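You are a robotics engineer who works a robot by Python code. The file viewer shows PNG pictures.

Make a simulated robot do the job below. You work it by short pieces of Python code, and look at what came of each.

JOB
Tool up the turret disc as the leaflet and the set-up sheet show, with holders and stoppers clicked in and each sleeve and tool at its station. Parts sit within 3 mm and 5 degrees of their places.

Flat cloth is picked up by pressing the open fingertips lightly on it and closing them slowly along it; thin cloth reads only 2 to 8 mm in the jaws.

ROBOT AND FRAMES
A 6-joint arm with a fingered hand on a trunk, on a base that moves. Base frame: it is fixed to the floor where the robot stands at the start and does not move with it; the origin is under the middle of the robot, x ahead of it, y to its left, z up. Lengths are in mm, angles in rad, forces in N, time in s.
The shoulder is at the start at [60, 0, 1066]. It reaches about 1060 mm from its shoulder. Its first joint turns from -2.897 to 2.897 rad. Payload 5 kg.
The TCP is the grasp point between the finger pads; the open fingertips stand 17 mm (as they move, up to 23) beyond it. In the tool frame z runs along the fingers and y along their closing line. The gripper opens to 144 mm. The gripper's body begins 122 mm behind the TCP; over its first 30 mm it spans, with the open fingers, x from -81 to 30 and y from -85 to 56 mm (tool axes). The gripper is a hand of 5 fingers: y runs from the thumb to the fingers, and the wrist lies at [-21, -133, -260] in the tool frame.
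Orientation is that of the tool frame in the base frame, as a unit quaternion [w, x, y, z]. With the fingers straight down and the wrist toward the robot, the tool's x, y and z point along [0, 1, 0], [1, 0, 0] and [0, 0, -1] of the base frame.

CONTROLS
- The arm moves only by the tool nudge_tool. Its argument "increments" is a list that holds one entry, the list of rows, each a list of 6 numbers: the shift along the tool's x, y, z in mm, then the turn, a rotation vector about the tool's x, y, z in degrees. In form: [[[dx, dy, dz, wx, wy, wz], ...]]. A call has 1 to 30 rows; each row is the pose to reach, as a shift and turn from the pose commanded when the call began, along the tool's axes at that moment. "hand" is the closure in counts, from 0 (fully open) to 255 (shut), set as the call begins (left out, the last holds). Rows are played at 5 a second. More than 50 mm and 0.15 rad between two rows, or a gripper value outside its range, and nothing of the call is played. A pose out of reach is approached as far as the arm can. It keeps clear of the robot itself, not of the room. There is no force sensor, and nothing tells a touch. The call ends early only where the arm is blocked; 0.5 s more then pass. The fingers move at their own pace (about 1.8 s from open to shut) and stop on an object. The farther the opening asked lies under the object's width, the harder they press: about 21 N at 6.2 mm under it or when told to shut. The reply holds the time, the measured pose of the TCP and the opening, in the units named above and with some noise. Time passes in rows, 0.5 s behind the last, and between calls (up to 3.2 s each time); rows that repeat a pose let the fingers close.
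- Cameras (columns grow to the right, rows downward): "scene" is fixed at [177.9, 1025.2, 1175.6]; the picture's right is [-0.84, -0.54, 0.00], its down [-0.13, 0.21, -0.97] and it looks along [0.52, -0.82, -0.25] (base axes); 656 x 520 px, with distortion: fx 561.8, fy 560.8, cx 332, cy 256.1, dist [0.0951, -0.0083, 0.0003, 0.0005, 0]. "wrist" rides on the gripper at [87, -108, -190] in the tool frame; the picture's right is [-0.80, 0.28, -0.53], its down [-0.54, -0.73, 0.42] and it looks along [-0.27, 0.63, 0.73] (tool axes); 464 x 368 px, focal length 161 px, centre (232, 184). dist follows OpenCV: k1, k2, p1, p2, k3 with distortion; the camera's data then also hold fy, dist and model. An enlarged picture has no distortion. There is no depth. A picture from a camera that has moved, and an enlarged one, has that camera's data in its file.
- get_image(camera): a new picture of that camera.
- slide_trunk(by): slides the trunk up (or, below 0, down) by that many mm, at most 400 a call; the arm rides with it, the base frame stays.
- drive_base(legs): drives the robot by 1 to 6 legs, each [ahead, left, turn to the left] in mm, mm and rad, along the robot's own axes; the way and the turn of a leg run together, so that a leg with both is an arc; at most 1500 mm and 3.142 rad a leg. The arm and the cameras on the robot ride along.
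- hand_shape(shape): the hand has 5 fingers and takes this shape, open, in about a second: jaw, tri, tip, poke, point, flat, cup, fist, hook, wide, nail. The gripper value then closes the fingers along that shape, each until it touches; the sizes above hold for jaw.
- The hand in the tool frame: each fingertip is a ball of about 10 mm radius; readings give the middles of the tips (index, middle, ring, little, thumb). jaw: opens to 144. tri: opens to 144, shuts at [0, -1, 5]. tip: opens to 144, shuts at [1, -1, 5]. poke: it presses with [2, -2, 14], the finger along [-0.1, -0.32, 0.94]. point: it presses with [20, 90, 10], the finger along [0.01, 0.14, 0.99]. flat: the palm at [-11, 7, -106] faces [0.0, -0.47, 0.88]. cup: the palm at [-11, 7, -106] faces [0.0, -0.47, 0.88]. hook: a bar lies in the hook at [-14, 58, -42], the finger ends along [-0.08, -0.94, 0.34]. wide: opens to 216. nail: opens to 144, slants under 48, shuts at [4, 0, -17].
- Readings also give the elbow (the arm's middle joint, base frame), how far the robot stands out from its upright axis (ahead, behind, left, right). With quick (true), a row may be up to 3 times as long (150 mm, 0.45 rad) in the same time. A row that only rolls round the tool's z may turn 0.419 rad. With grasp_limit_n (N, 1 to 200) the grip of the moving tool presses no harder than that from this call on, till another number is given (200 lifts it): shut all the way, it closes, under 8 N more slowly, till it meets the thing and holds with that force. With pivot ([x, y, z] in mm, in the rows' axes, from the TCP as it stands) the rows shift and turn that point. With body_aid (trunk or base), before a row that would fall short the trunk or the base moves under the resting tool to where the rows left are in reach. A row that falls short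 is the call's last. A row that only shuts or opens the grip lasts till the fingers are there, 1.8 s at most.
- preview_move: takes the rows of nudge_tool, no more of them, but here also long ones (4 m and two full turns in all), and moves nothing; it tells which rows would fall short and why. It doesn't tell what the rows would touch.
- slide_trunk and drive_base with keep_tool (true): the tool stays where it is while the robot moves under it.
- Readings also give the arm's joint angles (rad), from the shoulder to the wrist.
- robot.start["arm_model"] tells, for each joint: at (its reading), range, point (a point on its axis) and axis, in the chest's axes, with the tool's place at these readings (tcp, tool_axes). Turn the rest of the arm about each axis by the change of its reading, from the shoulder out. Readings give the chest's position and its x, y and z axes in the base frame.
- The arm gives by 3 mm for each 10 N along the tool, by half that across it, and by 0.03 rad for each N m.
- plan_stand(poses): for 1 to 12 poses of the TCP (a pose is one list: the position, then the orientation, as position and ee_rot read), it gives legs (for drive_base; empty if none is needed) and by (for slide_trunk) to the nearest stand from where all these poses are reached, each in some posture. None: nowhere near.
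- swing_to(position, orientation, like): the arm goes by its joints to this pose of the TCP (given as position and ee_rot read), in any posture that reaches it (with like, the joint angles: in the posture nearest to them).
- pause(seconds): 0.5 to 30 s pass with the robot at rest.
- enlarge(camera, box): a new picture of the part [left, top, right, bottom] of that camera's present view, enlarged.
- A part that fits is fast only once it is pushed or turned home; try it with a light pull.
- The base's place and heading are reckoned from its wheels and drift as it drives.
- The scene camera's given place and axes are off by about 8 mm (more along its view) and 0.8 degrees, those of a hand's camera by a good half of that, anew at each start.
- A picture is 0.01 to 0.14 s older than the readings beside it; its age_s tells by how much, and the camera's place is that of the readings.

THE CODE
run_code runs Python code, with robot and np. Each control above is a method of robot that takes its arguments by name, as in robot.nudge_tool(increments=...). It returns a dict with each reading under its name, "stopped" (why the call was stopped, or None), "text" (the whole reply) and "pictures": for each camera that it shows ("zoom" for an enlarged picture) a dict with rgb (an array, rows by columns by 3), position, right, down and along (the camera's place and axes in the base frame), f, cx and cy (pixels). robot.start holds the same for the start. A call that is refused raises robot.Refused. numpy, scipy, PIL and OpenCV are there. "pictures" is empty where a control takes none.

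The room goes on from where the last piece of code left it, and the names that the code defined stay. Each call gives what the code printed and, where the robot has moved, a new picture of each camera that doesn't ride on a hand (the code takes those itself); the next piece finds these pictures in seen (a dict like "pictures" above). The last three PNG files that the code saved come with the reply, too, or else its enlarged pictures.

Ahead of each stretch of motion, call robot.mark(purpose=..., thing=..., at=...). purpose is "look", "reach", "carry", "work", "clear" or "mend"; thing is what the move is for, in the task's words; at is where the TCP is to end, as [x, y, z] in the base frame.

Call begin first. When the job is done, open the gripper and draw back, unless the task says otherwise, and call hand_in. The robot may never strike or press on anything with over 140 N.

Request:
begin()

```text
The code runs in /workdir/runs/start0.
clock: 0.0
position: [451.8, -183.4, 1115.8]
ee_rot: [0.0, 0.707, 0.707, 0.001]
gripper_width: 143.7
shape: jaw
fingertips: [[8.7, 81.3, 5.2], [-16.0, 81.7, 6.3], [-38.3, 82.9, 0.0], [-60.8, 80.8, -26.5], [0.4, -83.0, 2.8]]
joint angles: [0.672, -0.34, 0.0, 2.093, 0.201, 1.073, -1.168]
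elbow: [-4.0, 52.3, 1412.9]
trunk travel left (down, up): [-475.0, 115.0]
robot x, y, heading: [-1.1, -2.7, -0.001]
stands out: [559.0, 319.0, 319.0, 319.0]
chest position: [0.2, 1.0, 1065.9]
chest axes: [[1.0, 0.0, -0.0002], [0.0, 1.0, -0.0001], [0.0002, 0.0001, 1.0]]
at 0 s; pictures: scene
```

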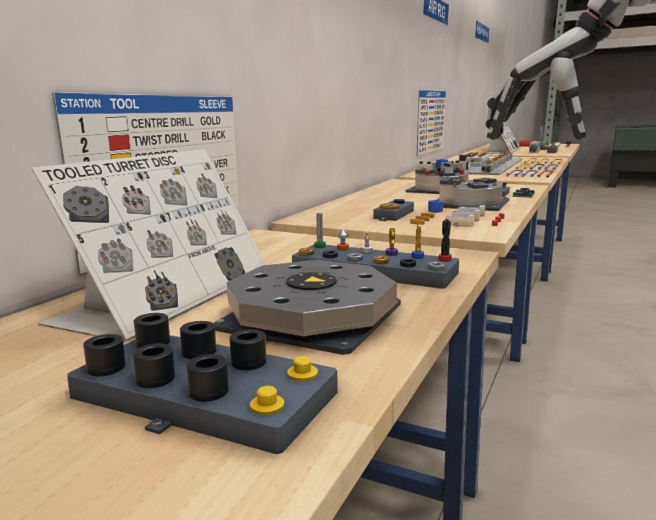

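```python
print(robot.start.keys())
print(robot.start['text'])
print(robot.start['arm_model'])
from PIL import Image
def sv(p,name):
    Image.fromarray(np.asarray(p['rgb']).astype(np.uint8)).save(name)
r=robot.enlarge(camera='scene',box=[30,140,280,340]); sv(r['pictures']['zoom'],'a.png')
print({k:v for k,v in r['pictures']['zoom'].items() if k!='rgb'}, r['pictures']['zoom']['rgb'].shape)
r=robot.enlarge(camera='scene',box=[45,80,255,245]); sv(r['pictures']['zoom'],'b.png')
r=robot.get_image(camera='wrist'); sv(r['pictures']['wrist'],'c.png')
print({k:v for k,v in r['pictures']['wrist'].items() if k!='rgb'})
```

```text
dict_keys(['stopped', 'text', 'clock', 'position', 'ee_rot', 'gripper_width', 'shape', 'fingertips', 'joint angles', 'elbow', 'trunk travel left (down, up)', 'robot x, y, heading', 'stands out', 'chest position', 'chest axes', 'pictures', 'arm_model'])
clock: 0.0
position: [451.8, -183.4, 1115.8]
ee_rot: [0.0, 0.707, 0.707, 0.001]
gripper_width: 143.7
shape: jaw
fingertips: [[8.7, 81.3, 5.2], [-16.0, 81.7, 6.3], [-38.3, 82.9, 0.0], [-60.8, 80.8, -26.5], [0.4, -83.0, 2.8]]
joint angles: [0.672, -0.34, 0.0, 2.093, 0.201, 1.073, -1.168]
elbow: [-4.0, 52.3, 1412.9]
trunk travel left (down, up): [-475.0, 115.0]
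robot x, y, heading: [-1.1, -2.7, -0.001]
stands out: [559.0, 319.0, 319.0, 319.0]
chest position: [0.2, 1.0, 1065.9]
chest axes: [[1.0, 0.0, -0.0002], [0.0, 1.0, -0.0001], [0.0002, 0.0001, 1.0]]
{'at': [0.67108, -0.33964, 0.0, 2.0923, 0.20159, 1.07338, -1.1685], 'range': [[-2.86234, 2.86234], [-1.46608, 2.05949], [0.0, 0.0], [0.03491, 2.56563], [-2.86234, 2.86234], [-2.86234, 2.86234], [-3.00197, 3.00197]], 'point': [[59.8, -0.1, -171.4], [59.8, -0.1, 0.3], [32.1, 21.9, 100.3], [-3.7, 50.2, 346.8], [103.0, -34.5, 361.6], [317.9, -205.1, 311.2], [360.0, -205.1, 255.3]], 'axis': [[0.0002, 0.0001, -1.0], [0.6219, 0.7831, 0.0002], [0.0, 0.0, 0.0], [0.6219, 0.7831, 0.0002], [0.7702, -0.6116, -0.1807], [0.9374, 0.339, 0.0803], [0.602, 0.0, -0.7985]], 'slides': [False, False, False, False, False, False, False], 'tcp': [451.3, -183.8, 51.0], 'tool_axes': [[0.0001, 1.0, 0.0001], [1.0, -0.0001, 0.0002], [0.0002, 0.0001, -1.0]]}
{'position': array([ 177.9, 1025.2, 1175.6]), 'right': array([-0.8443, -0.5359,  0.    ]), 'down': array([-0.1323,  0.2085, -0.969 ]), 'along': array([ 0.5193, -0.8181, -0.247 ]), 'f': 1466.4, 'cx': 780.0, 'cy': 302.1, 'age_s': 0.085} (521, 656, 3)
{'position': array([ 343.5,  -95.5, 1306.3]), 'right': array([ 0.2843, -0.7973,  0.5324]), 'down': array([-0.7256, -0.5419, -0.424 ]), 'along': array([ 0.6266, -0.2657, -0.7327]), 'f': 160.7, 'cx': 232.0, 'cy': 184.0, 'age_s': 0.089}
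at 0 s; pictures: a.png, b.png, c.png
```

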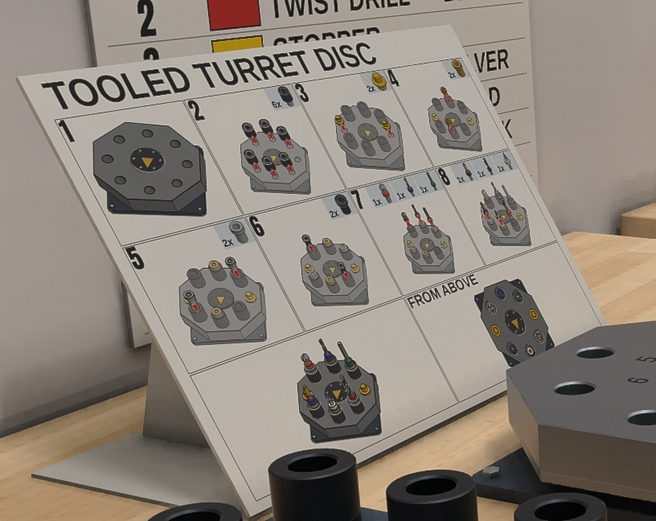

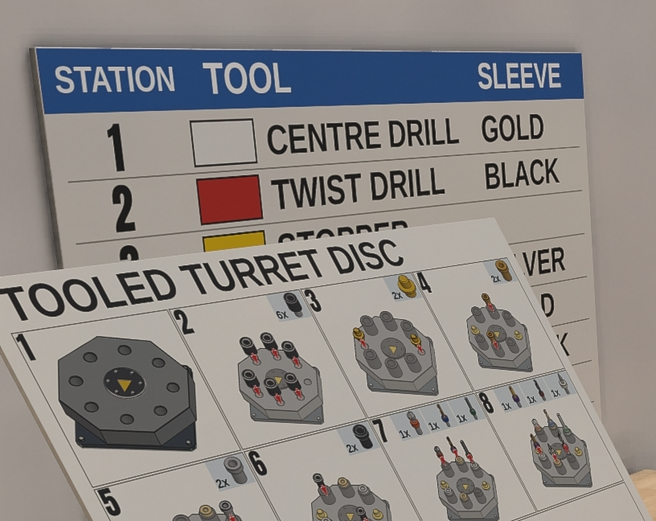

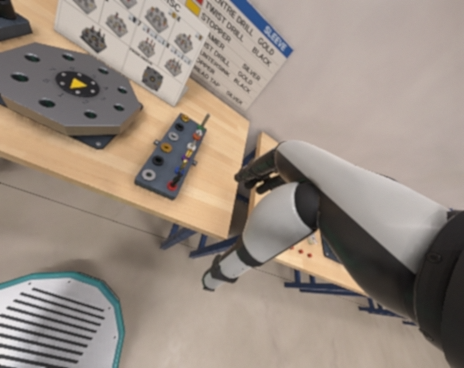

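```python
r=robot.enlarge(camera='wrist',box=[170,0,300,115]); sv(r['pictures']['zoom'],'a.png')
print(r['pictures']['zoom']['rgb'].shape)
r=robot.enlarge(camera='wrist',box=[120,105,230,205]); sv(r['pictures']['zoom'],'b.png')
r=robot.enlarge(camera='wrist',box=[0,30,150,155]); sv(r['pictures']['zoom'],'c.png')
```

```text
(368, 464, 3)
at 0 s; pictures: a.png, b.png, c.png
```

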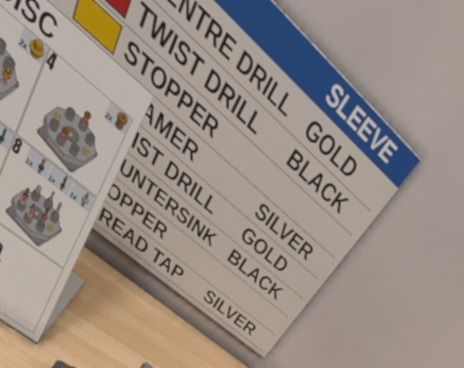

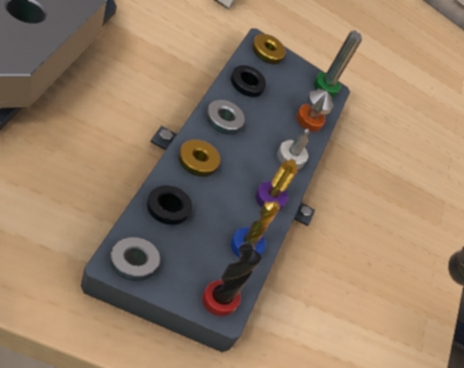

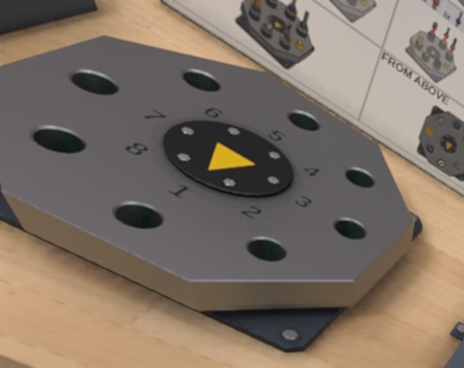

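```python
r=robot.enlarge(camera='scene',box=[285,180,465,310]); sv(r['pictures']['zoom'],'a.png')
r=robot.enlarge(camera='scene',box=[210,230,410,370]); sv(r['pictures']['zoom'],'b.png')
r=robot.enlarge(camera='scene',box=[60,280,345,470]); sv(r['pictures']['zoom'],'c.png')
```

```text
at 0 s; pictures: a.png, b.png, c.png
```

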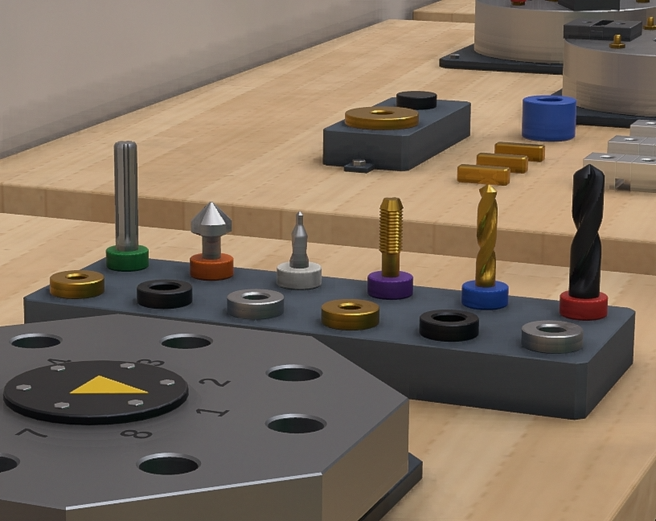

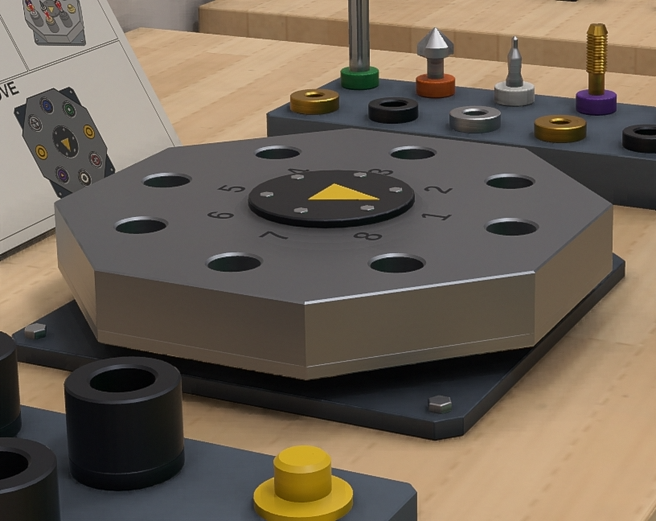

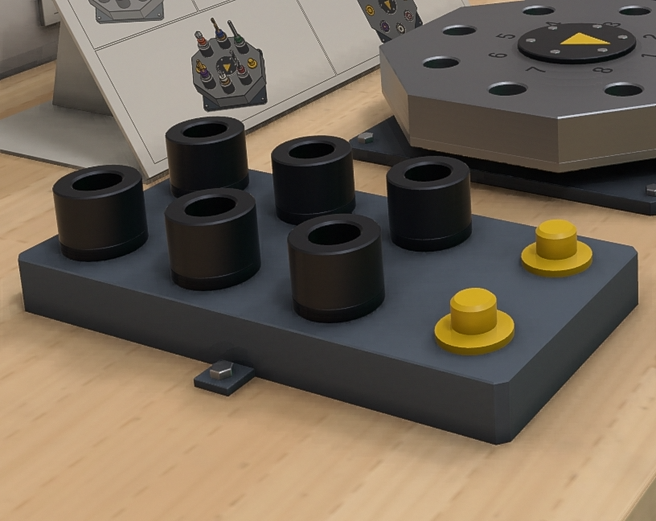

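```python
r=robot.enlarge(camera='scene',box=[105,155,225,225]); sv(r['pictures']['zoom'],'a.png')
r=robot.enlarge(camera='scene',box=[155,190,245,260]); sv(r['pictures']['zoom'],'b.png')
r=robot.enlarge(camera='scene',box=[130,235,255,320]); sv(r['pictures']['zoom'],'c.png')
```

```text
at 0 s; pictures: a.png, b.png, c.png
```

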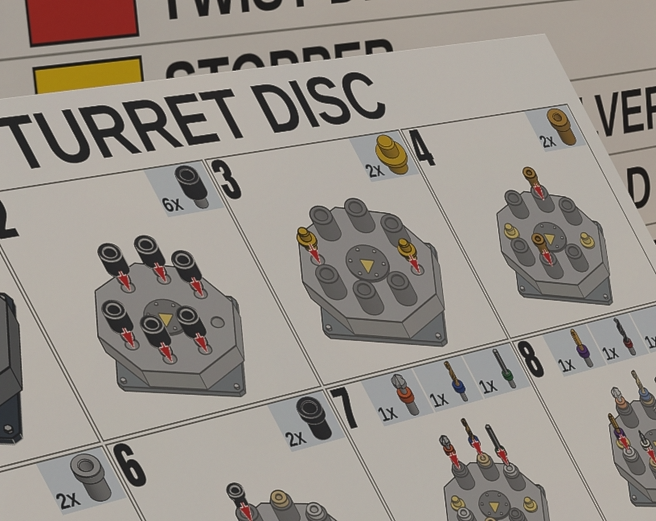

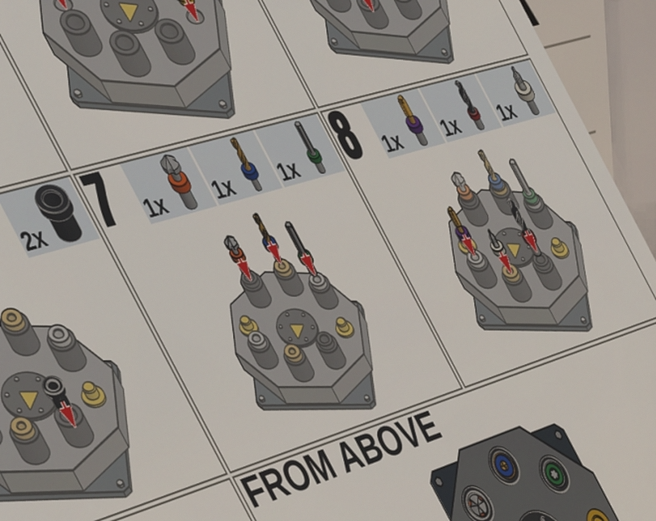

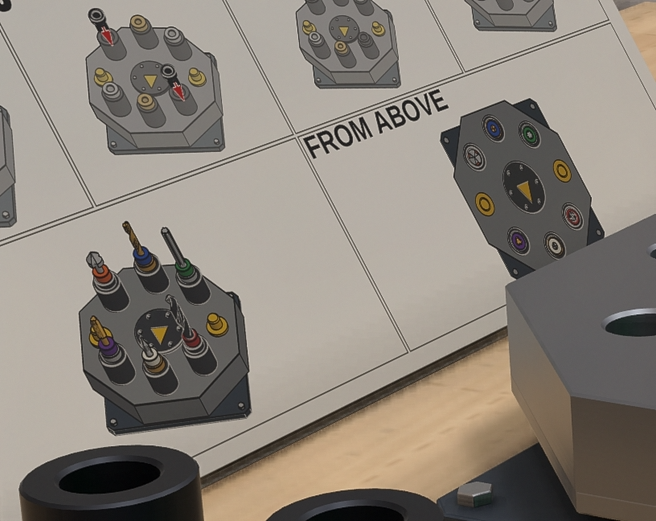

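```python
import cv2, json, pickle
from scipy.spatial.transform import Rotation as Rot
from scipy.optimize import least_squares
np.set_printoptions(precision=2,suppress=True,linewidth=160)
def ray(p,u,v):
    d=np.array(p['along'])+(u-p['cx'])/p['f']*np.array(p['right'])+(v-p['cy'])/p['f']*np.array(p['down'])
    return np.array(p['position'],float), d/np.linalg.norm(d)
def tri(rays):
    A=np.zeros((3,3));b=np.zeros(3)
    for o,d in rays:
        M=np.eye(3)-np.outer(d,d);A+=M;b+=M@o
    x=np.linalg.solve(A,b)
    return x,[np.linalg.norm(np.cross(x-o,d)) for o,d in rays]
def onz(p,u,v,z):
    o,d=ray(p,u,v); return o+d*(z-o[2])/d[2]
def proj(p,X):
    X=np.atleast_2d(X)-p['position']
    z=X@p['along']
    return np.stack([p['cx']+p['f']*(X@p['right'])/z,p['cy']+p['f']*(X@p['down'])/z],-1)
def zoom(cam,box):
    r=robot.enlarge(camera=cam,box=[float(b) for b in box]); p=r['pictures']['zoom']; p['r']={k:v for k,v in r.items() if k!='pictures'}; return p
sA=zoom('scene',[210,230,410,370]); wA=zoom('wrist',[0,30,150,155])
sB=zoom('scene',[285,180,465,310]); wB=zoom('wrist',[120,105,230,205])
print(sA['r'])
S={1:(511,227),2:(509,181),3:(412,153),4:(278,152),5:(167,180),6:(141,225),7:(234,262),8:(397,263)}
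W={1:(139,214),2:(266,248),3:(349,228),4:(360,177),5:(304,120),6:(201,80),7:(94,81),8:(59,139)}
for k in S:
    print(k,*tri([ray(sA,*S[k]),ray(wA,*W[k])]))
S2=[(77,277),(164,287),(255,297),(350,308),(449,319),(552,330)]
W2=[(269,45),(248,78),(226,113),(200,155),(170,202),(135,256)]
for a,b in zip(S2,W2): print(*tri([ray(sB,*a),ray(wB,*b)]))
S2=[(125,143),(211,203),(300,212),(392,198),(489,185),(589,165)]
W2=[(354,36),(323,93),(307,132),(290,165),(272,206),(250,249)]
for a,b in zip(S2,W2): print(*tri([ray(sB,*a),ray(wB,*b)]))
```

```text
{'stopped': None, 'text': '3.29 times; it has an f, cx and cy of its own', '3.29 times; it has an f, cx and cy of its own': ''}
1 [597.39 250.53 889.78] [np.float64(7.235999214000996), np.float64(7.235999214001099)]
2 [635.11 184.   890.66] [np.float64(8.009113226079778), np.float64(8.009113226079899)]
3 [708.77 164.89 890.07] [np.float64(8.589701632210605), np.float64(8.589701632210796)]
4 [775.79 203.   889.43] [np.float64(8.30360548151598), np.float64(8.30360548151593)]
5 [796.41 277.9  888.41] [np.float64(7.64421853663919), np.float64(7.644218536638989)]
6 [758.1  345.29 887.84] [np.float64(7.290654030734796), np.float64(7.290654030734942)]
7 [684.17 365.42 888.2 ] [np.float64(6.800709135475686), np.float64(6.8007091354757705)]
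8 [617.42 325.63 888.64] [np.float64(7.102756494958258), np.float64(7.102756494958228)]
[873.42  25.75 872.46] [np.float64(9.947287427247154), np.float64(9.947287427246831)]
[814.77  17.95 872.43] [np.float64(10.239928928060781), np.float64(10.239928928060904)]
[757.     9.68 873.41] [np.float64(9.280543385944082), np.float64(9.28054338594411)]
[698.33   1.26 873.56] [np.float64(9.185888207006744), np.float64(9.185888207006819)]
[639.65  -6.73 874.36] [np.float64(8.754093154009455), np.float64(8.754093154009642)]
[581.05 -14.46 875.56] [np.float64(8.283924383237883), np.float64(8.283924383237629)]
[882.3  -42.11 942.43] [np.float64(11.755518057200934), np.float64(11.755518057200605)]
[822.18 -49.27 909.94] [np.float64(11.642930963441277), np.float64(11.642930963441422)]
[764.54 -59.65 909.64] [np.float64(11.19818334928916), np.float64(11.198183349289021)]
[705.29 -66.19 924.17] [np.float64(11.089215910554278), np.float64(11.089215910554016)]
[646.75 -74.77 937.65] [np.float64(10.628222441397561), np.float64(10.628222441397547)]
[589.08 -80.99 955.65] [np.float64(9.37325600379477), np.float64(9.373256003794827)]
at 0 s; pictures: 015_zoom.png, 016_zoom.png, 017_zoom.png
```

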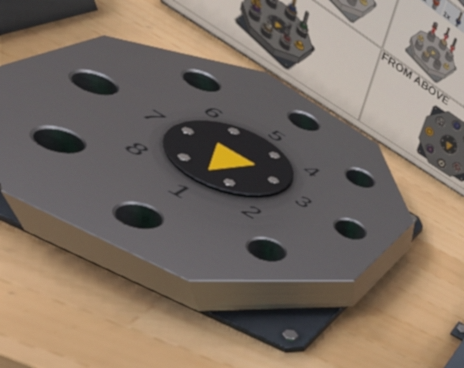

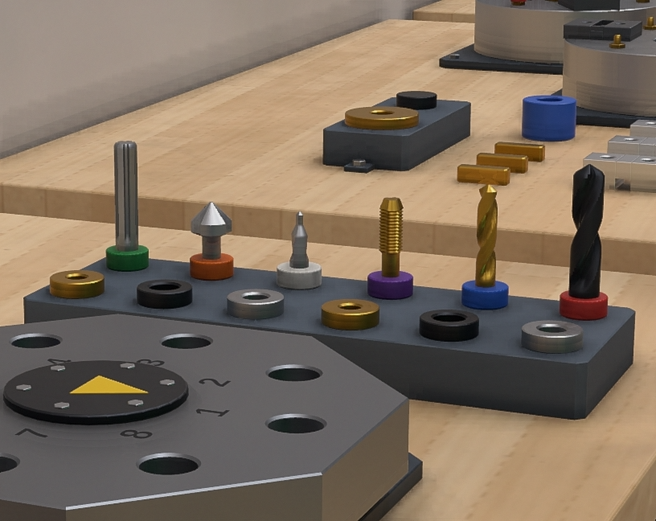

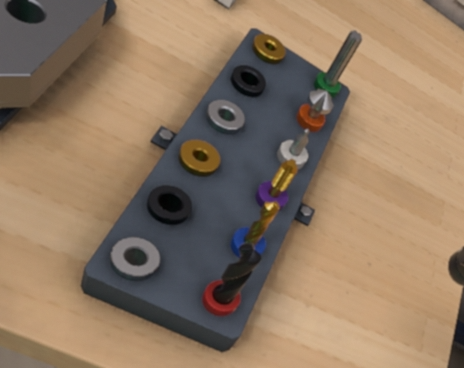

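```python
h0=zoom('scene',[475,30,600,150]); sv(h0,'a.png')
hw0=zoom('wrist',[180,130,340,300]); sv(hw0,'b.png')
def R_of(q): return Rot.from_quat([q[1],q[2],q[3],q[0]]).as_matrix()
st=robot.start
T=np.array(st['position']);R=R_of(st['ee_rot'])
tips=np.array(st['fingertips'])@R.T+T
print(tips, proj(h0,tips), proj(hw0,tips))
for nm,p in (('a.png',h0),('b.png',hw0)):
    im=p['rgb'].copy()
    for t in tips:
        u=proj(p,t)[0]; rr=10*p['f']/np.linalg.norm(t-p['position'])
        cv2.circle(im,(int(u[0]),int(u[1])),int(rr),(255,0,0),1)
    Image.fromarray(im).resize((im.shape[1]*3//2,im.shape[0]*3//2),Image.LANCZOS).save(nm)
r=robot.get_image(camera='wrist'); print(r['text']); print(r.keys())
```

```text
[[ 533.11 -174.69 1110.73]
 [ 533.51 -199.39 1109.59]
 [ 534.7  -221.7  1115.86]
 [ 532.56 -244.24 1142.33]
 [ 368.8  -183.   1112.88]] [[161.07 487.77]
 [175.26 487.76]
 [187.07 472.64]
 [208.47 416.6 ]
 [534.   492.81]] [[187.28 102.47]
 [209.83 119.09]
 [235.06 129.25]
 [277.77 133.09]
 [121.34 330.59]]
taken
dict_keys(['stopped', 'text', 'taken', 'pictures'])
at 0 s; pictures: a.png, b.png
```

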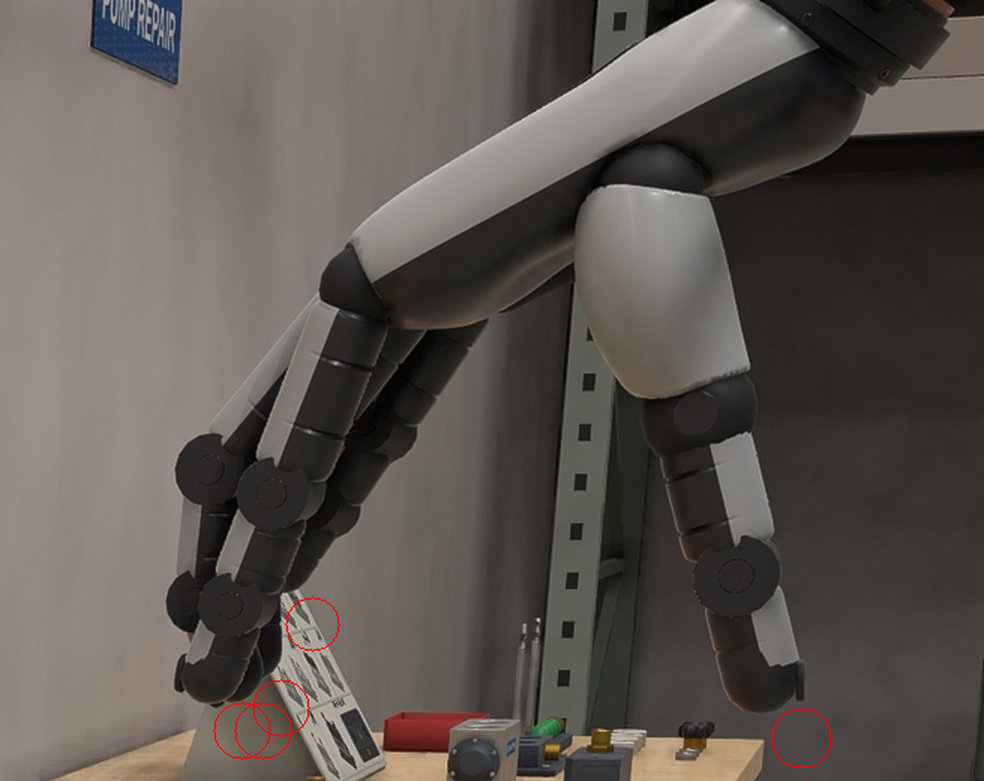

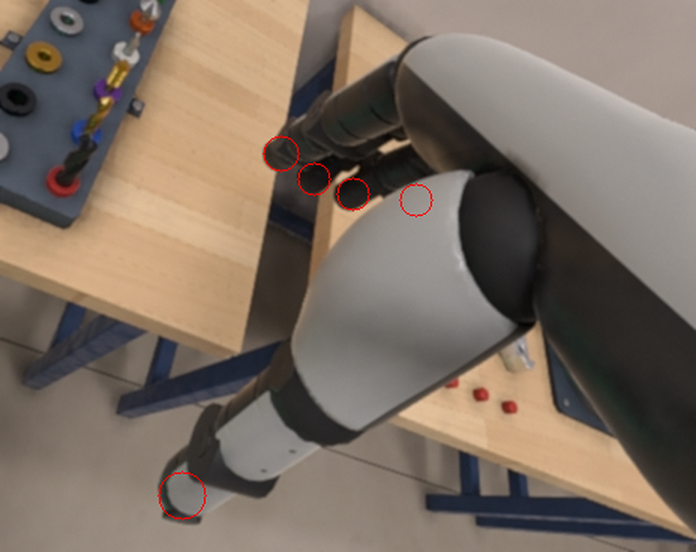

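```python
def camR(p): 
    M=np.stack([p['right'],p['down'],p['along']],1); U,_,Vt=np.linalg.svd(M); return U@Vt
def corr(p,c):
    Rc=camR(p); R2=Rc@Rot.from_rotvec(np.radians(c[3:6])).as_matrix()
    q=dict(p); q['position']=np.array(p['position'])+Rc@c[:3]; q['right'],q['down'],q['along']=R2.T; return q
S2=[(77,277),(164,287),(255,297),(350,308),(449,319),(552,330)]
W2=[(269,45),(248,78),(226,113),(200,155),(170,202),(135,256)]
def res(x):
    cs,cw=x[:6],x[6:12]; cx,cy,cz,Rr,a0=x[12:17]; sx,sy,sz,sp,sa=x[17:22]
    out=[cs[:3]/8,cs[3:]/0.8,cw[:3]/4,cw[3:]/0.45]
    H=np.array([[cx+Rr*np.cos(a0+k*np.pi/4),cy+Rr*np.sin(a0+k*np.pi/4),cz] for k in range(8)])
    out.append((proj(corr(sA,cs),H)-np.array([S[k] for k in range(1,9)])).ravel()/1)
    out.append((proj(corr(wA,cw),H)-np.array([W[k] for k in range(1,9)])).ravel()/1)
    P=np.array([[sx-k*sp*np.cos(sa),sy-k*sp*np.sin(sa),sz] for k in range(6)])
    out.append((proj(corr(sB,cs),P)-np.array(S2)).ravel()/1)
    out.append((proj(corr(wB,cw),P)-np.array(W2)).ravel()/1)
    out.append((proj(corr(h0,cs),tips[[0,4]])-np.array([[212,675],[755,680]])/1.5).ravel()/4)
    out.append((proj(corr(hw0,cw),tips[[1,2]])-np.array([[315,178],[352,194]])/1.5).ravel()/2)
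    return np.concatenate(out)
x0=np.r_[np.zeros(12),697,265,889,100,np.radians(188),873,25,873,59,0.13]
so=least_squares(res,x0); print(so.x, np.std(so.fun)); print(np.sqrt(np.diag(np.linalg.inv(so.jac.T@so.jac))))
CS=so.x[:6].copy(); CW=so.x[6:12].copy()
z1=zoom('scene',[75,305,185,392]); sv(z1,'a.png')
z2=zoom('scene',[225,345,335,432]); sv(z2,'b.png')
z3=zoom('scene',[360,210,470,297]); sv(z3,'c.png')
```

```text
[  5.65  -1.54  -4.92  -0.83   0.13   0.48  -2.13   0.09  -3.85  -0.02   0.36   0.12 693.91 265.13 882.59 100.97   3.27 872.48  23.78 863.26  59.31   0.13] 0.4434613404500885
[6.11 3.36 6.76 0.13 0.26 0.13 1.69 1.61 2.55 0.21 0.22 0.23 2.91 2.9  2.24 0.63 0.   3.2  2.46 2.16 0.39 0.01]
at 0 s; pictures: a.png, b.png, c.png
```

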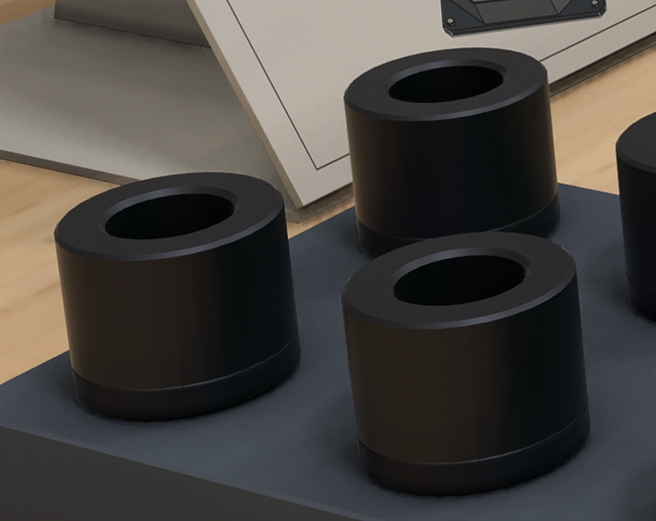

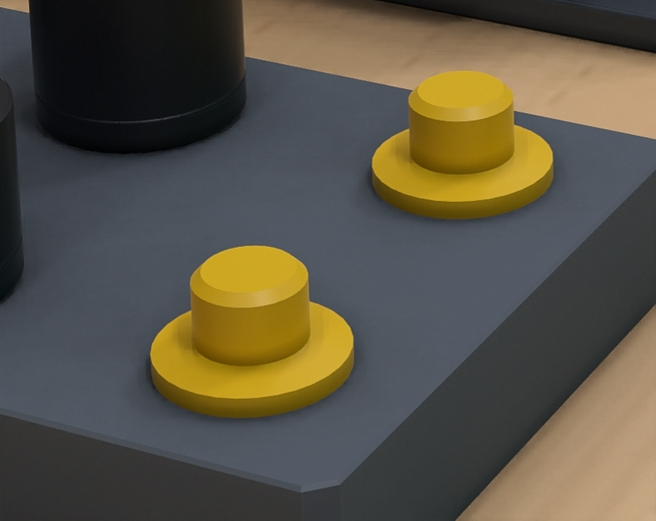

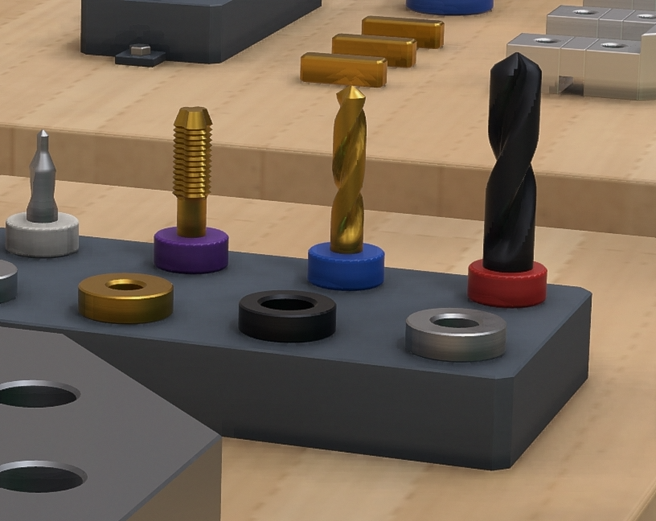

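```python
def vert(p,base_xy,u,v):
    o,d=ray(p,u,v); t=((np.array(base_xy[:2])-o[:2])@d[:2])/(d[:2]@d[:2]); return (o+t*d)[2]
c3=corr(z3,CS); c2=corr(z2,CS); c1=corr(z1,CS)
s=onz(c3,456,320,863.3); print('silver',s, 'dia',102*np.linalg.norm(s-c3['position'])/c3['f'], c3['f'])
e1=onz(c3,405,321,863.3);e2=onz(c3,507,321,863.3);print(np.linalg.norm(e1-e2))
zt=vert(c3,e1,406,348); print('tray top',zt)
k=onz(c3,512,378,zt); print('corner',k,'table',vert(c3,k,509,468))
ztab=vert(c3,k,509,468)
b=onz(c3,507,294,zt); print('red',b, 'collar top',vert(c3,b,507,270),'tip',vert(c3,b,517,52), 'dia',np.linalg.norm(onz(c3,468,294,zt)-onz(c3,546,294,zt)),np.linalg.norm(onz(c3,483,294,zt)-onz(c3,534,294,zt)))
zc=zoom('scene',[225,385,335,472]); sv(zc,'a.png')
zd=zoom('scene',[285,205,395,292]); sv(zd,'b.png')
ze=zoom('scene',[300,280,410,367]); sv(ze,'c.png')
```

```text
silver [579.72 -18.35 863.3 ] dia 35.332073140430055 3362.8
34.53913267557367
tray top 853.7537623816374
corner [549.67   6.31 853.75] table 822.4591534137733
red [589.36 -91.42 853.75] collar top 862.695020862228 tip 942.5260942564511 dia 27.973291694305377 18.289764786933087
at 0 s; pictures: a.png, b.png, c.png
```

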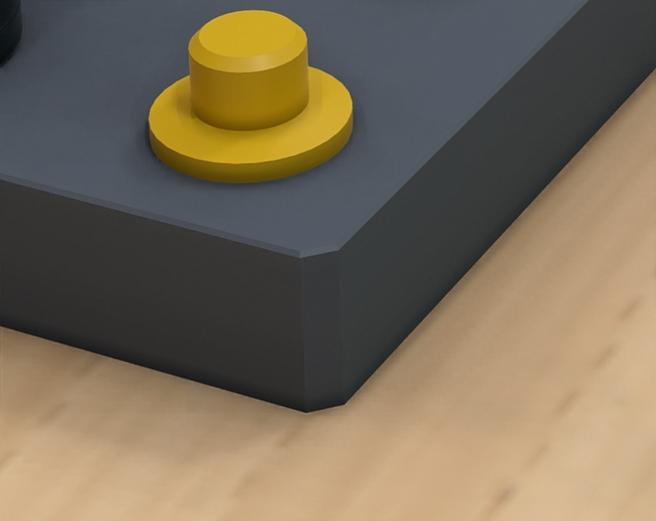

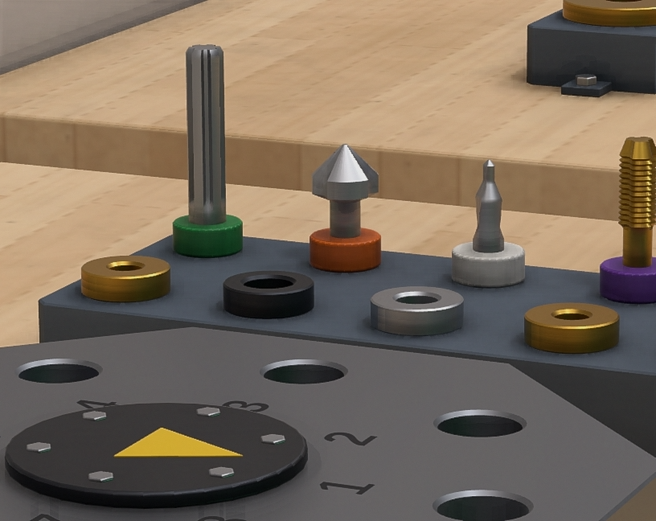

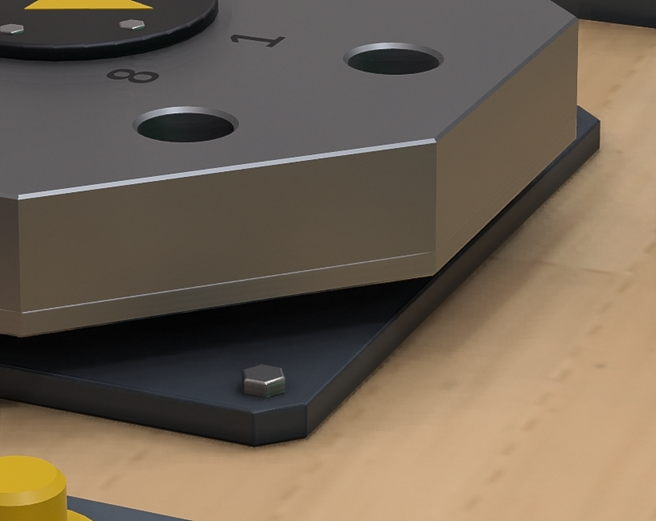

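```python
cc=corr(zc,CS)
k=onz(cc,306,411,ztab); zt2=vert(cc,k,301,255); print('holder tray corner',k,'top',zt2)
# stopper
for (l,r,top,knl,knr,ftop) in [((151,366),(354,357),(250,268),(191,330),(310,326),(252,349)),((372,178),(553,172),(461,92),(410,145),(514,142),(462,161))]:
    a=onz(c2,*l,zt2);b=onz(c2,*r,zt2);m=(a+b)/2
    zf=vert(c2,m,*ftop)
    print('stopper',m,np.linalg.norm(a-b),'flange top',zf,'knob top',vert(c2,m,*top),'knob dia',np.linalg.norm(onz(c2,*knl,zf)-onz(c2,*knr,zf)))
for (l,r,top,hl,hr) in [((72,385),(301,355),(170,212),(105,225),(235,208)),((359,458),(591,428),(459,277),(394,288),(526,272))]:
    a=onz(c1,*l,zt2);b=onz(c1,*r,zt2);m=(a+b)/2
    zf=vert(c1,m,*top)
    print('holder',m,np.linalg.norm(a-b),'top',zf,'bore',np.linalg.norm(onz(c1,*hl,zf)-onz(c1,*hr,zf)))
sC=zoom('scene',[60,280,345,470]); cC=corr(sC,CS)
HP=[onz(cC,*u,zf) for u in [(97,180),(210,205),(335,234),(205,130),(312,150),(428,171)]]
print(np.array(HP))
ce=corr(ze,CS)
print('disc hole dia',np.linalg.norm(onz(ce,133,126,882.6)-onz(ce,239,121,882.6)),np.linalg.norm(onz(ce,137,128,881)-onz(ce,235,124,881)))
sF=zoom('scene',[0,0,656,520]); cF=corr(sF,CS); sv(sF,'a.png')
wF=corr(zoom('wrist',[0,0,464,368]),CW)
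print('table edge',onz(wF,0,158,ztab),onz(wF,226,238,ztab),onz(wF,249,122,ztab))
print('leaflet',onz(wF,174,106,ztab),onz(wF,55,31,ztab))
```

```text
holder tray corner [500.25 617.   822.46] top 853.5169239485158
stopper [534.72 587.14 853.52] 37.800983509257996 flange top 856.1251973487749 knob top 872.8652968851482 knob dia 22.419195485129542
stopper [544.52 504.8  853.52] 37.718782083930364 flange top 856.7212916338974 knob top 872.3917799649232 knob dia 21.88576754460792
holder [770.88 616.71 853.52] 46.143284909105354 top 890.106219099055 bore 25.695656801252092
holder [691.22 607.36 853.52] 45.64054571832257 top 890.4778722537035 bore 25.52185661667069
[[770.43 616.94 890.48]
 [691.88 607.06 890.48]
 [611.79 598.22 890.48]
 [778.83 535.49 890.48]
 [700.88 525.06 890.48]
 [623.76 513.92 890.48]]
disc hole dia 27.889454748348122 25.816505272676135
table edge [456.5  234.3  822.46] [ 543.75 -322.85  822.46] [1235.47 -232.9   822.46]
leaflet [936.61  96.07 822.46] [877.44 501.69 822.46]
at 0 s; pictures: a.png
```

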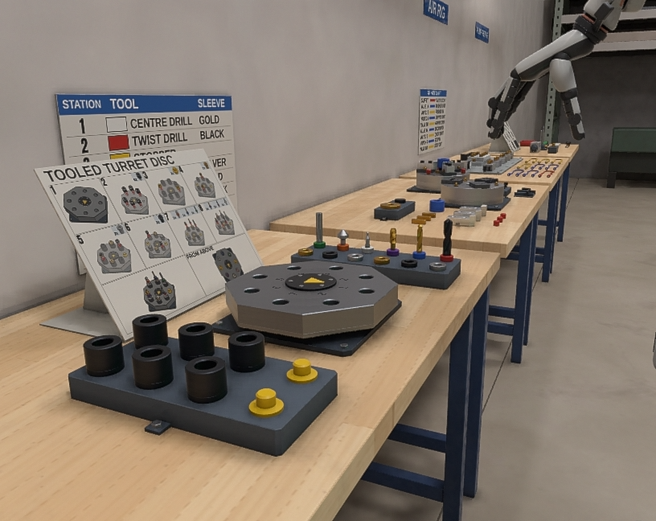

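```python
L=[]
for i in range(6):
    p=robot.get_image(camera='wrist')['pictures']['wrist']; L.append(np.r_[p['position'],p['along']*1000,p['right']*1000])
print(np.array(L))
AM=robot.start['arm_model']
def fk(q):
    Rm=np.eye(3);t=np.zeros(3);pts=[]
    for i in range(7):
        a=np.array(AM['axis'][i]);pt=np.array(AM['point'][i]);pts.append(Rm@pt+t)
        if np.linalg.norm(a)<.5: continue
        Ri=Rot.from_rotvec(a/np.linalg.norm(a)*(q[i]-AM['at'][i])).as_matrix()
        t=Rm@(pt-Ri@pt)+t;Rm=Rm@Ri
    return Rm@np.array(AM['tcp'])+t, Rm@np.array(AM['tool_axes']).T, pts
R0=np.array([[0,1,0],[1,0,0],[0,0,-1.]]).T
def Ryaw(deg): return Rot.from_euler('z',deg,degrees=True).as_matrix()@R0
def ik(P,Rt,chest,q0=None):
    q0=np.array(AM['at']) if q0 is None else q0
    def f(q):
        p,Rm,_=fk(q); return np.r_[p+chest-P,300*Rot.from_matrix(Rm@Rt.T).as_rotvec(),q[2]*1000]
    s=least_squares(f,q0); return s.x,np.linalg.norm(s.fun)
for chest in ([60,230,1066],):
  for nm,P in [('far holder',(770,617,875)),('near holder',(624,514,875)),('stopper',(535,587,865)),('st1',(594,252,905)),('st5',(794,278,905)),('far tool',(882,-47,880)),('near tool',(589,-91,880))]:
    for yaw in (-45,-20,7,30,52):
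        q,e=ik(np.array(P),Ryaw(yaw),np.array(chest)); print(nm,yaw,q,round(e,1))
```

```text
[[ 343.5  -95.5 1306.3  626.6 -265.7 -732.7  284.3 -797.3  532.4]
 [ 343.5  -95.5 1306.3  626.6 -265.7 -732.7  284.3 -797.3  532.4]
 [ 343.5  -95.5 1306.3  626.6 -265.7 -732.7  284.3 -797.3  532.4]
 [ 343.5  -95.5 1306.3  626.6 -265.7 -732.7  284.3 -797.3  532.4]
 [ 343.5  -95.5 1306.3  626.6 -265.7 -732.7  284.3 -797.3  532.4]
 [ 343.5  -95.5 1306.3  626.6 -265.7 -732.7  284.3 -797.3  532.4]]
far holder -45 [-0.71  0.97 -0.    0.94  2.89 -1.5  -0.99] 0.0
far holder -20 [-0.67  0.79  0.    1.25  2.68 -1.02 -1.42] 0.0
far holder 7 [-0.59  0.69  0.    1.42  2.7  -0.59 -2.08] 0.0
far holder 30 [-0.51  0.68 -0.    1.44 -0.08  0.43 -0.15] 0.0
far holder 52 [-0.43  0.74 -0.    1.34  3.87 -0.63 -3.87] 0.0
near holder -45 [-0.74  0.47  0.    1.79  2.69 -1.2  -0.81] 0.0
near holder -20 [-0.69  0.35 -0.    1.97  2.41 -0.81 -1.18] 0.0
near holder 7 [-0.58  0.27 -0.    2.09  2.27 -0.38 -1.73] 0.0
near holder 30 [-0.46  0.26 -0.    2.1   0.22  0.17 -0.35] 0.0
near holder 52 [-0.36  0.31 -0.    2.02  0.84  0.45 -1.49] 0.0
stopper -45 [-0.96  0.47 -0.    1.81 -1.09  1.31  1.79] 0.0
stopper -20 [-0.93  0.35 -0.    2.01 -1.16  0.96  1.68] 0.0
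stopper 7 [-0.84  0.24  0.    2.16  2.19 -0.54 -1.35] 0.0
stopper 30 [-0.72  0.2  -0.    2.21 -0.94  0.17  1.01] 0.0
stopper 52 [-0.6   0.23 -0.    2.17  0.95  0.25 -1.31] 0.0
st1 -45 [-0.27  0.04 -0.    2.29 -1.16  0.82  1.56] 0.0
st1 -20 [-0.14 -0.05  0.    2.38  2.31 -0.41 -1.73] 0.0
st1 7 [ 0.04 -0.05 -0.    2.39  0.49  0.22 -0.73] 0.0
st1 30 [ 0.17  0.03  0.    2.3   0.83  0.56 -1.64] 0.0
st1 52 [ 0.23  0.14  0.    2.16  0.68  0.89 -2.03] 0.0
st5 -45 [-0.22  0.53 -0.    1.61 -1.04  0.93  1.27] 0.0
st5 -20 [-0.14  0.45 -0.    1.73 -0.81  0.54  0.88] 0.0
st5 7 [-0.02  0.44  0.    1.74 -2.85 -0.37  2.97] 0.0
st5 30 [ 0.06  0.51 -0.    1.64  0.54  0.63 -1.28] 0.0
st5 52 [ 0.11  0.62  0.    1.47  0.5   0.98 -1.74] 0.0
far tool -45 [ 0.29  0.85  0.    1.14 -0.69  0.73  0.63] 0.0
far tool -20 [ 0.38  0.83  0.    1.16 -0.11  0.58 -0.21] 0.0
far tool 7 [ 0.46  0.93  0.    0.99  0.3   0.85 -1.11] 0.0
far tool 30 [ 0.5   1.16 -0.    0.59  0.25  1.31 -1.59] 0.0
far tool 52 [ 0.52  1.37 -0.    0.21  0.12  1.71 -1.98] 26.1
near tool -45 [ 0.59  0.22 -0.    2.14  2.53 -0.22 -2.27] 0.0
near tool -20 [ 0.72  0.25  0.    2.09  0.8   0.33 -1.25] 0.0
near tool 7 [ 0.81  0.36 -0.    1.94  0.74  0.75 -1.84] 0.0
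near tool 30 [ 0.84  0.48  0.    1.75  0.52  1.1  -2.17] 0.0
near tool 52 [ 0.83  0.61 -0.    1.55  0.28  1.42 -2.47] 0.0
at 0 s; pictures: none, as the robot has not moved
```

```python
robot.mark(purpose='reach',thing='holder',at=[700,525,875])
r=robot.hand_shape(shape='tri'); print(r['text'])
h1=zoom('scene',[475,30,600,150]); sv(h1,'a.png')
hw1=zoom('wrist',[180,130,340,300]); sv(hw1,'b.png')
def evalstand(chest,items):
    out=[]
    for nm,P,yaw in items:
        q0=np.array([-np.arctan2(P[1]-chest[1],P[0]-chest[0]-60),0.3,0,1.7,0,0.8,0])
        q,e=ik(np.array(P),Ryaw(yaw),np.array(chest),q0); out.append((nm,yaw,q,e))
    return out
items=[('far holder',(770,617,875),7),('near holder',(624,514,875),7),('stopper',(535,587,865),7),('st1',(594,252,905),7),('st1 hi',(594,252,1020),7),('st5',(794,278,905),7),('far tool',(882,-47,880),7),('far tool hi',(882,-47,1000),7),('far sleeve',(872,24,870),52),('near sleeve',(580,-18,870),52),('near tool',(589,-91,880),7)]
for chest in ([110,200,916],[110,200,966],[140,200,916]):
    print(chest)
    for o in evalstand(chest,items): print('  ',o[0],o[1],o[2],round(o[3],1))
```

```text
clock: 0.9
position: [451.7, -183.5, 1116.0]
ee_rot: [0.0, 0.708, 0.706, 0.001]
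gripper_width: 141.9
shape: tri
fingertips: [[12.9, 80.5, 5.4], [-13.2, 82.1, 5.5], [-36.4, -9.8, -75.9], [-52.0, -12.8, -79.2], [0.4, -83.0, 2.8]]
joint angles: [0.67, -0.34, 0.0, 2.093, 0.201, 1.072, -1.168]
elbow: [-5.4, 52.5, 1412.7]
trunk travel left (down, up): [-475.0, 115.0]
robot x, y, heading: [-1.1, -2.7, -0.001]
stands out: [559.0, 319.0, 319.0, 319.0]
chest position: [0.2, 1.0, 1065.9]
chest axes: [[1.0, 0.0, -0.0002], [0.0, 1.0, -0.0001], [0.0002, 0.0001, 1.0]]
[110, 200, 916]
   far holder 7 [-0.68  0.49  0.    1.37 -0.71  0.91  0.57] 0.0
   near holder 7 [-0.71 -0.01  0.    2.01 -0.77  0.77  0.75] 0.0
   stopper 7 [-0.98 -0.01 -0.    2.04 -0.94  0.92  1.03] 0.0
   st1 7 [-0.05 -0.42  0.    2.3  -0.11  0.71 -0.3 ] 0.0
   st1 hi 7 [-0.05 -0.44  0.    2.04 -0.23  1.05 -0.37] 0.0
   st5 7 [-0.08  0.16 -0.    1.74 -0.14  0.7  -0.25] 0.0
   far tool 7 [ 0.45  0.62 -0.    1.14  0.18  1.01 -1.05] 0.0
   far tool hi 7 [ 0.45  0.65 -0.    0.81 -0.02  1.36 -1.02] 0.0
   far sleeve 52 [ 0.43  0.84 -0.    0.81  0.15  1.64 -1.92] 0.0
   near sleeve 52 [ 0.77  0.15 -0.    1.84  0.21  1.55 -2.37] 0.0
   near tool 7 [ 0.85  0.02 -0.    1.96  0.42  1.04 -1.63] 0.0
[110, 200, 966]
   far holder 7 [-0.68  0.52 -0.    1.44 -0.73  0.8   0.68] 0.0
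   near holder 7 [-0.71  0.05 -0.    2.07 -0.84  0.65  0.91] 0.0
   stopper 7 [-0.98  0.05  0.    2.1  -1.    0.81  1.19] 0.0
   st1 7 [-0.05 -0.37 -0.    2.39 -0.04  0.55 -0.28] 0.0
   st1 hi 7 [-0.05 -0.44  0.    2.16 -0.18  0.91 -0.34] 0.0
   st5 7 [-0.08  0.2  -0.    1.81 -0.09  0.56 -0.22] 0.0
   far tool 7 [ 0.45  0.65 -0.    1.22  0.26  0.9  -1.08] 0.0
   far tool hi 7 [ 0.45  0.62  0.    0.98  0.07  1.2  -1.02] 0.0
   far sleeve 52 [ 0.43  0.85  0.    0.91  0.21  1.52 -1.95] 0.0
   near sleeve 52 [ 0.77  0.2  -0.    1.91  0.28  1.44 -2.4 ] 0.0
   near tool 7 [ 0.85  0.07 -0.    2.03  0.52  0.93 -1.7 ] 0.0
[140, 200, 916]
   far holder 7 [-0.71  0.42  0.    1.47 -0.74  0.89  0.63] 0.0
   near holder 7 [-0.75 -0.07 -0.    2.07 -0.81  0.79  0.81] 0.0
   stopper 7 [-1.04 -0.05 -0.    2.08 -0.97  0.96  1.08] 0.0
   st1 7 [-0.06 -0.51  0.    2.37 -0.13  0.74 -0.3 ] 0.0
   st1 hi 7 [-0.06 -0.53  0.    2.1  -0.24  1.08 -0.38] 0.0
   st5 7 [-0.09  0.08  0.    1.83 -0.14  0.68 -0.23] 0.0
   far tool 7 [ 0.48  0.53 -0.    1.28  0.22  0.97 -1.09] 0.0
   far tool hi 7 [ 0.48  0.53  0.    0.99  0.03  1.29 -1.04] 0.0
   far sleeve 52 [ 0.45  0.72 -0.    1.01  0.19  1.57 -1.96] 0.0
   near sleeve 52 [ 0.82  0.09 -0.    1.91  0.2   1.57 -2.42] 0.0
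   near tool 7 [ 0.9  -0.03  0.    2.02  0.42  1.07 -1.69] 0.0
at 1 s; pictures: scene, a.png, b.png
```

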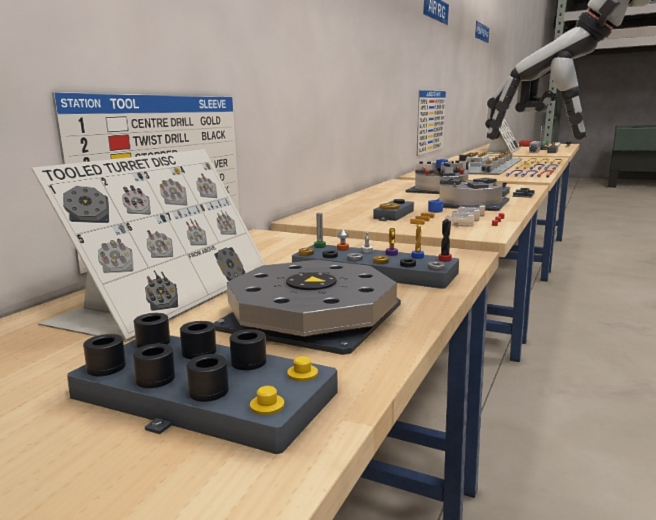

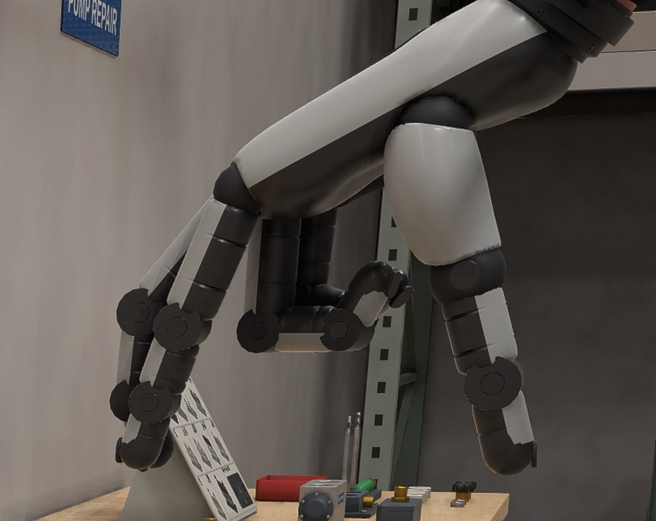

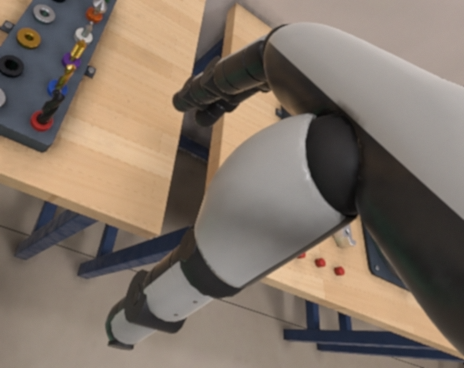

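```python
LOG=[]
def rd(r):
    global MP,MR,LAST
    LAST=r; MP=np.array(r['position'],float); MR=R_of(r['ee_rot']); LOG.append({k:v for k,v in r.items() if k not in('pictures','text')})
    return r
def show(r): print('t',r['clock'],'stop',r['stopped'],'pos',r['position'],'rot',r['ee_rot'],'w',r['gripper_width'],'tips',r['fingertips'][0],r['fingertips'][1],r['fingertips'][4],'q',r['joint angles'],'chest',r['chest position'])
robot.mark(purpose='reach',thing='holder',at=[562,17,1116])
r=rd(robot.drive_base(legs=[[110,200,0]])); print(r['text'])
p=zoom('wrist',[0,0,464,368]); sv(p,'a.png'); print(p['position'])
```

```text
clock: 2.7
position: [563.4, 22.7, 1116.9]
ee_rot: [0.0, 0.707, 0.707, 0.001]
gripper_width: 141.9
shape: tri
fingertips: [[12.9, 80.5, 5.4], [-12.2, 81.8, 7.0], [-34.9, -10.1, -79.2], [-51.4, -11.8, -88.1], [0.4, -83.0, 2.8]]
joint angles: [0.67, -0.339, 0.0, 2.093, 0.201, 1.073, -1.168]
elbow: [107.3, 256.4, 1413.0]
trunk travel left (down, up): [-475.0, 115.0]
robot x, y, heading: [111.0, 206.1, 0.001]
stands out: [559.0, 319.0, 319.0, 319.0]
chest position: [112.3, 206.4, 1066.0]
chest axes: [[1.0, -0.0007, 0.0001], [0.0007, 1.0, 0.0004], [-0.0001, -0.0004, 1.0]]
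[ 453.8  111.7 1305.5]
at 3 s; pictures: scene, a.png
```

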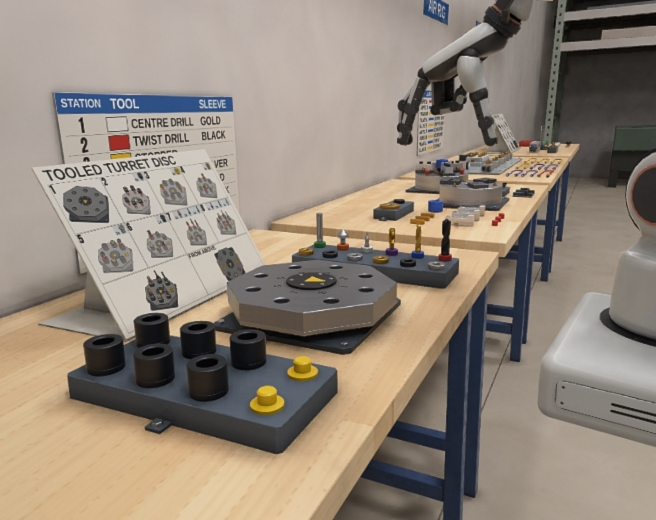

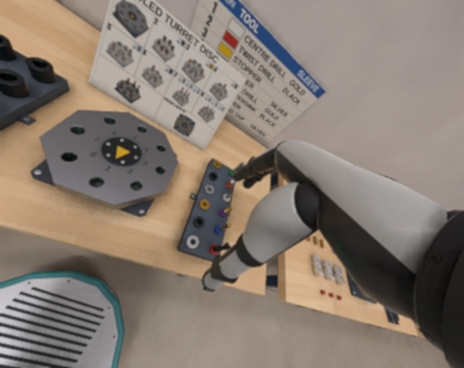

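```python
import time
SC=robot.get_image(camera='scene')['pictures']['scene']; print({k:v for k,v in SC.items() if k!='rgb'})
def cur_wrist(): return robot.get_image(camera='wrist')['pictures']['wrist']
def cfix(p): return corr(p,CS if p['cam']=='scene' else CW)
def look(cam,X,mag=6.0,base=None):
    if cam=='scene':
        c=corr(SC,CS); D=np.array(X)-c['position']; x=D@c['right']/(D@c['along']); y=D@c['down']/(D@c['along'])
        r2=x*x+y*y; k=1+0.0951*r2-0.0083*r2*r2; u=332+561.8*x*k; v=256.1+560.8*y*k; Wd,Ht=656,520
    else:
        b=base if base is not None else cur_wrist(); u,v=proj(corr(b,CW),X)[0]; Wd,Ht=464,368
    w=Wd/mag;h=Ht/mag
    if not(0<u<Wd and 0<v<Ht): return None
    l=np.clip(u-w/2,0,Wd-w); t=np.clip(v-h/2,0,Ht-h)
    p=zoom(cam,[l,t,l+w,t+h]); p['cam']=cam; p['pose']=len(LOG)-1; return p
def sheet(ims,name,cols=2,scale=1):
    ims=[np.asarray(i['rgb'] if isinstance(i,dict) else i) for i in ims if i is not None]
    h=max(i.shape[0] for i in ims);w=max(i.shape[1] for i in ims);rows=(len(ims)+cols-1)//cols
    o=np.zeros((rows*h,cols*w,3),np.uint8)
    for n,i in enumerate(ims): o[n//cols*h:n//cols*h+i.shape[0],n%cols*w:n%cols*w+i.shape[1]]=i
    if scale!=1:o=cv2.resize(o,None,fx=scale,fy=scale,interpolation=cv2.INTER_CUBIC if scale>1 else cv2.INTER_AREA)
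    Image.fromarray(o).save(name)
DISC=so.x[12:17].copy()
def hole(k): a=DISC[4]+(k-1)*np.pi/4; return np.array([DISC[0]+DISC[3]*np.cos(a),DISC[1]+DISC[3]*np.sin(a),DISC[2]])
t0=time.time()
b=cur_wrist()
V1={k:look('wrist',hole(k),base=b) for k in range(1,9)}
VS={k:look('scene',hole(k)) for k in range(1,9)}
print(time.time()-t0)
SLP=[np.array([so.x[17]-k*so.x[20]*np.cos(so.x[21]),so.x[18]-k*so.x[20]*np.sin(so.x[21]),863.3]) for k in range(6)]
V1s={k:look('wrist',SLP[k],base=b) for k in range(6)}
VSs={k:look('scene',SLP[k]) for k in range(6)}
V1h={k:look('wrist',HP[k],base=b) for k in range(6)}
VSh={k:look('scene',HP[k]) for k in range(6)}
sheet([V1[1],V1[5],V1s[1],V1s[4]],'a.png'); sheet([V1h[3],V1h[4],look('wrist',[1000,150,900],base=b,mag=4),look('wrist',[930,270,880],base=b,mag=5)],'b.png')
print(V1[1]['f'],V1[1]['cx'],V1[1]['cy'],V1[1]['position'])
```

```text
{'position': array([ 177.8, 1025.2, 1175.6]), 'right': array([-0.84, -0.54,  0.  ]), 'down': array([-0.13,  0.21, -0.97]), 'along': array([ 0.52, -0.82, -0.25]), 'f': 561.8, 'cx': 332.0, 'cy': 256.1, 'fy': 560.8, 'dist': array([ 0.1 , -0.01,  0.  ,  0.  ,  0.  ]), 'model': 'radial', 'age_s': 0.095}
10.226426601409912
963.2 1028.2 182.8 [ 453.8  111.7 1305.5]
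at 3 s; pictures: a.png, b.png
```

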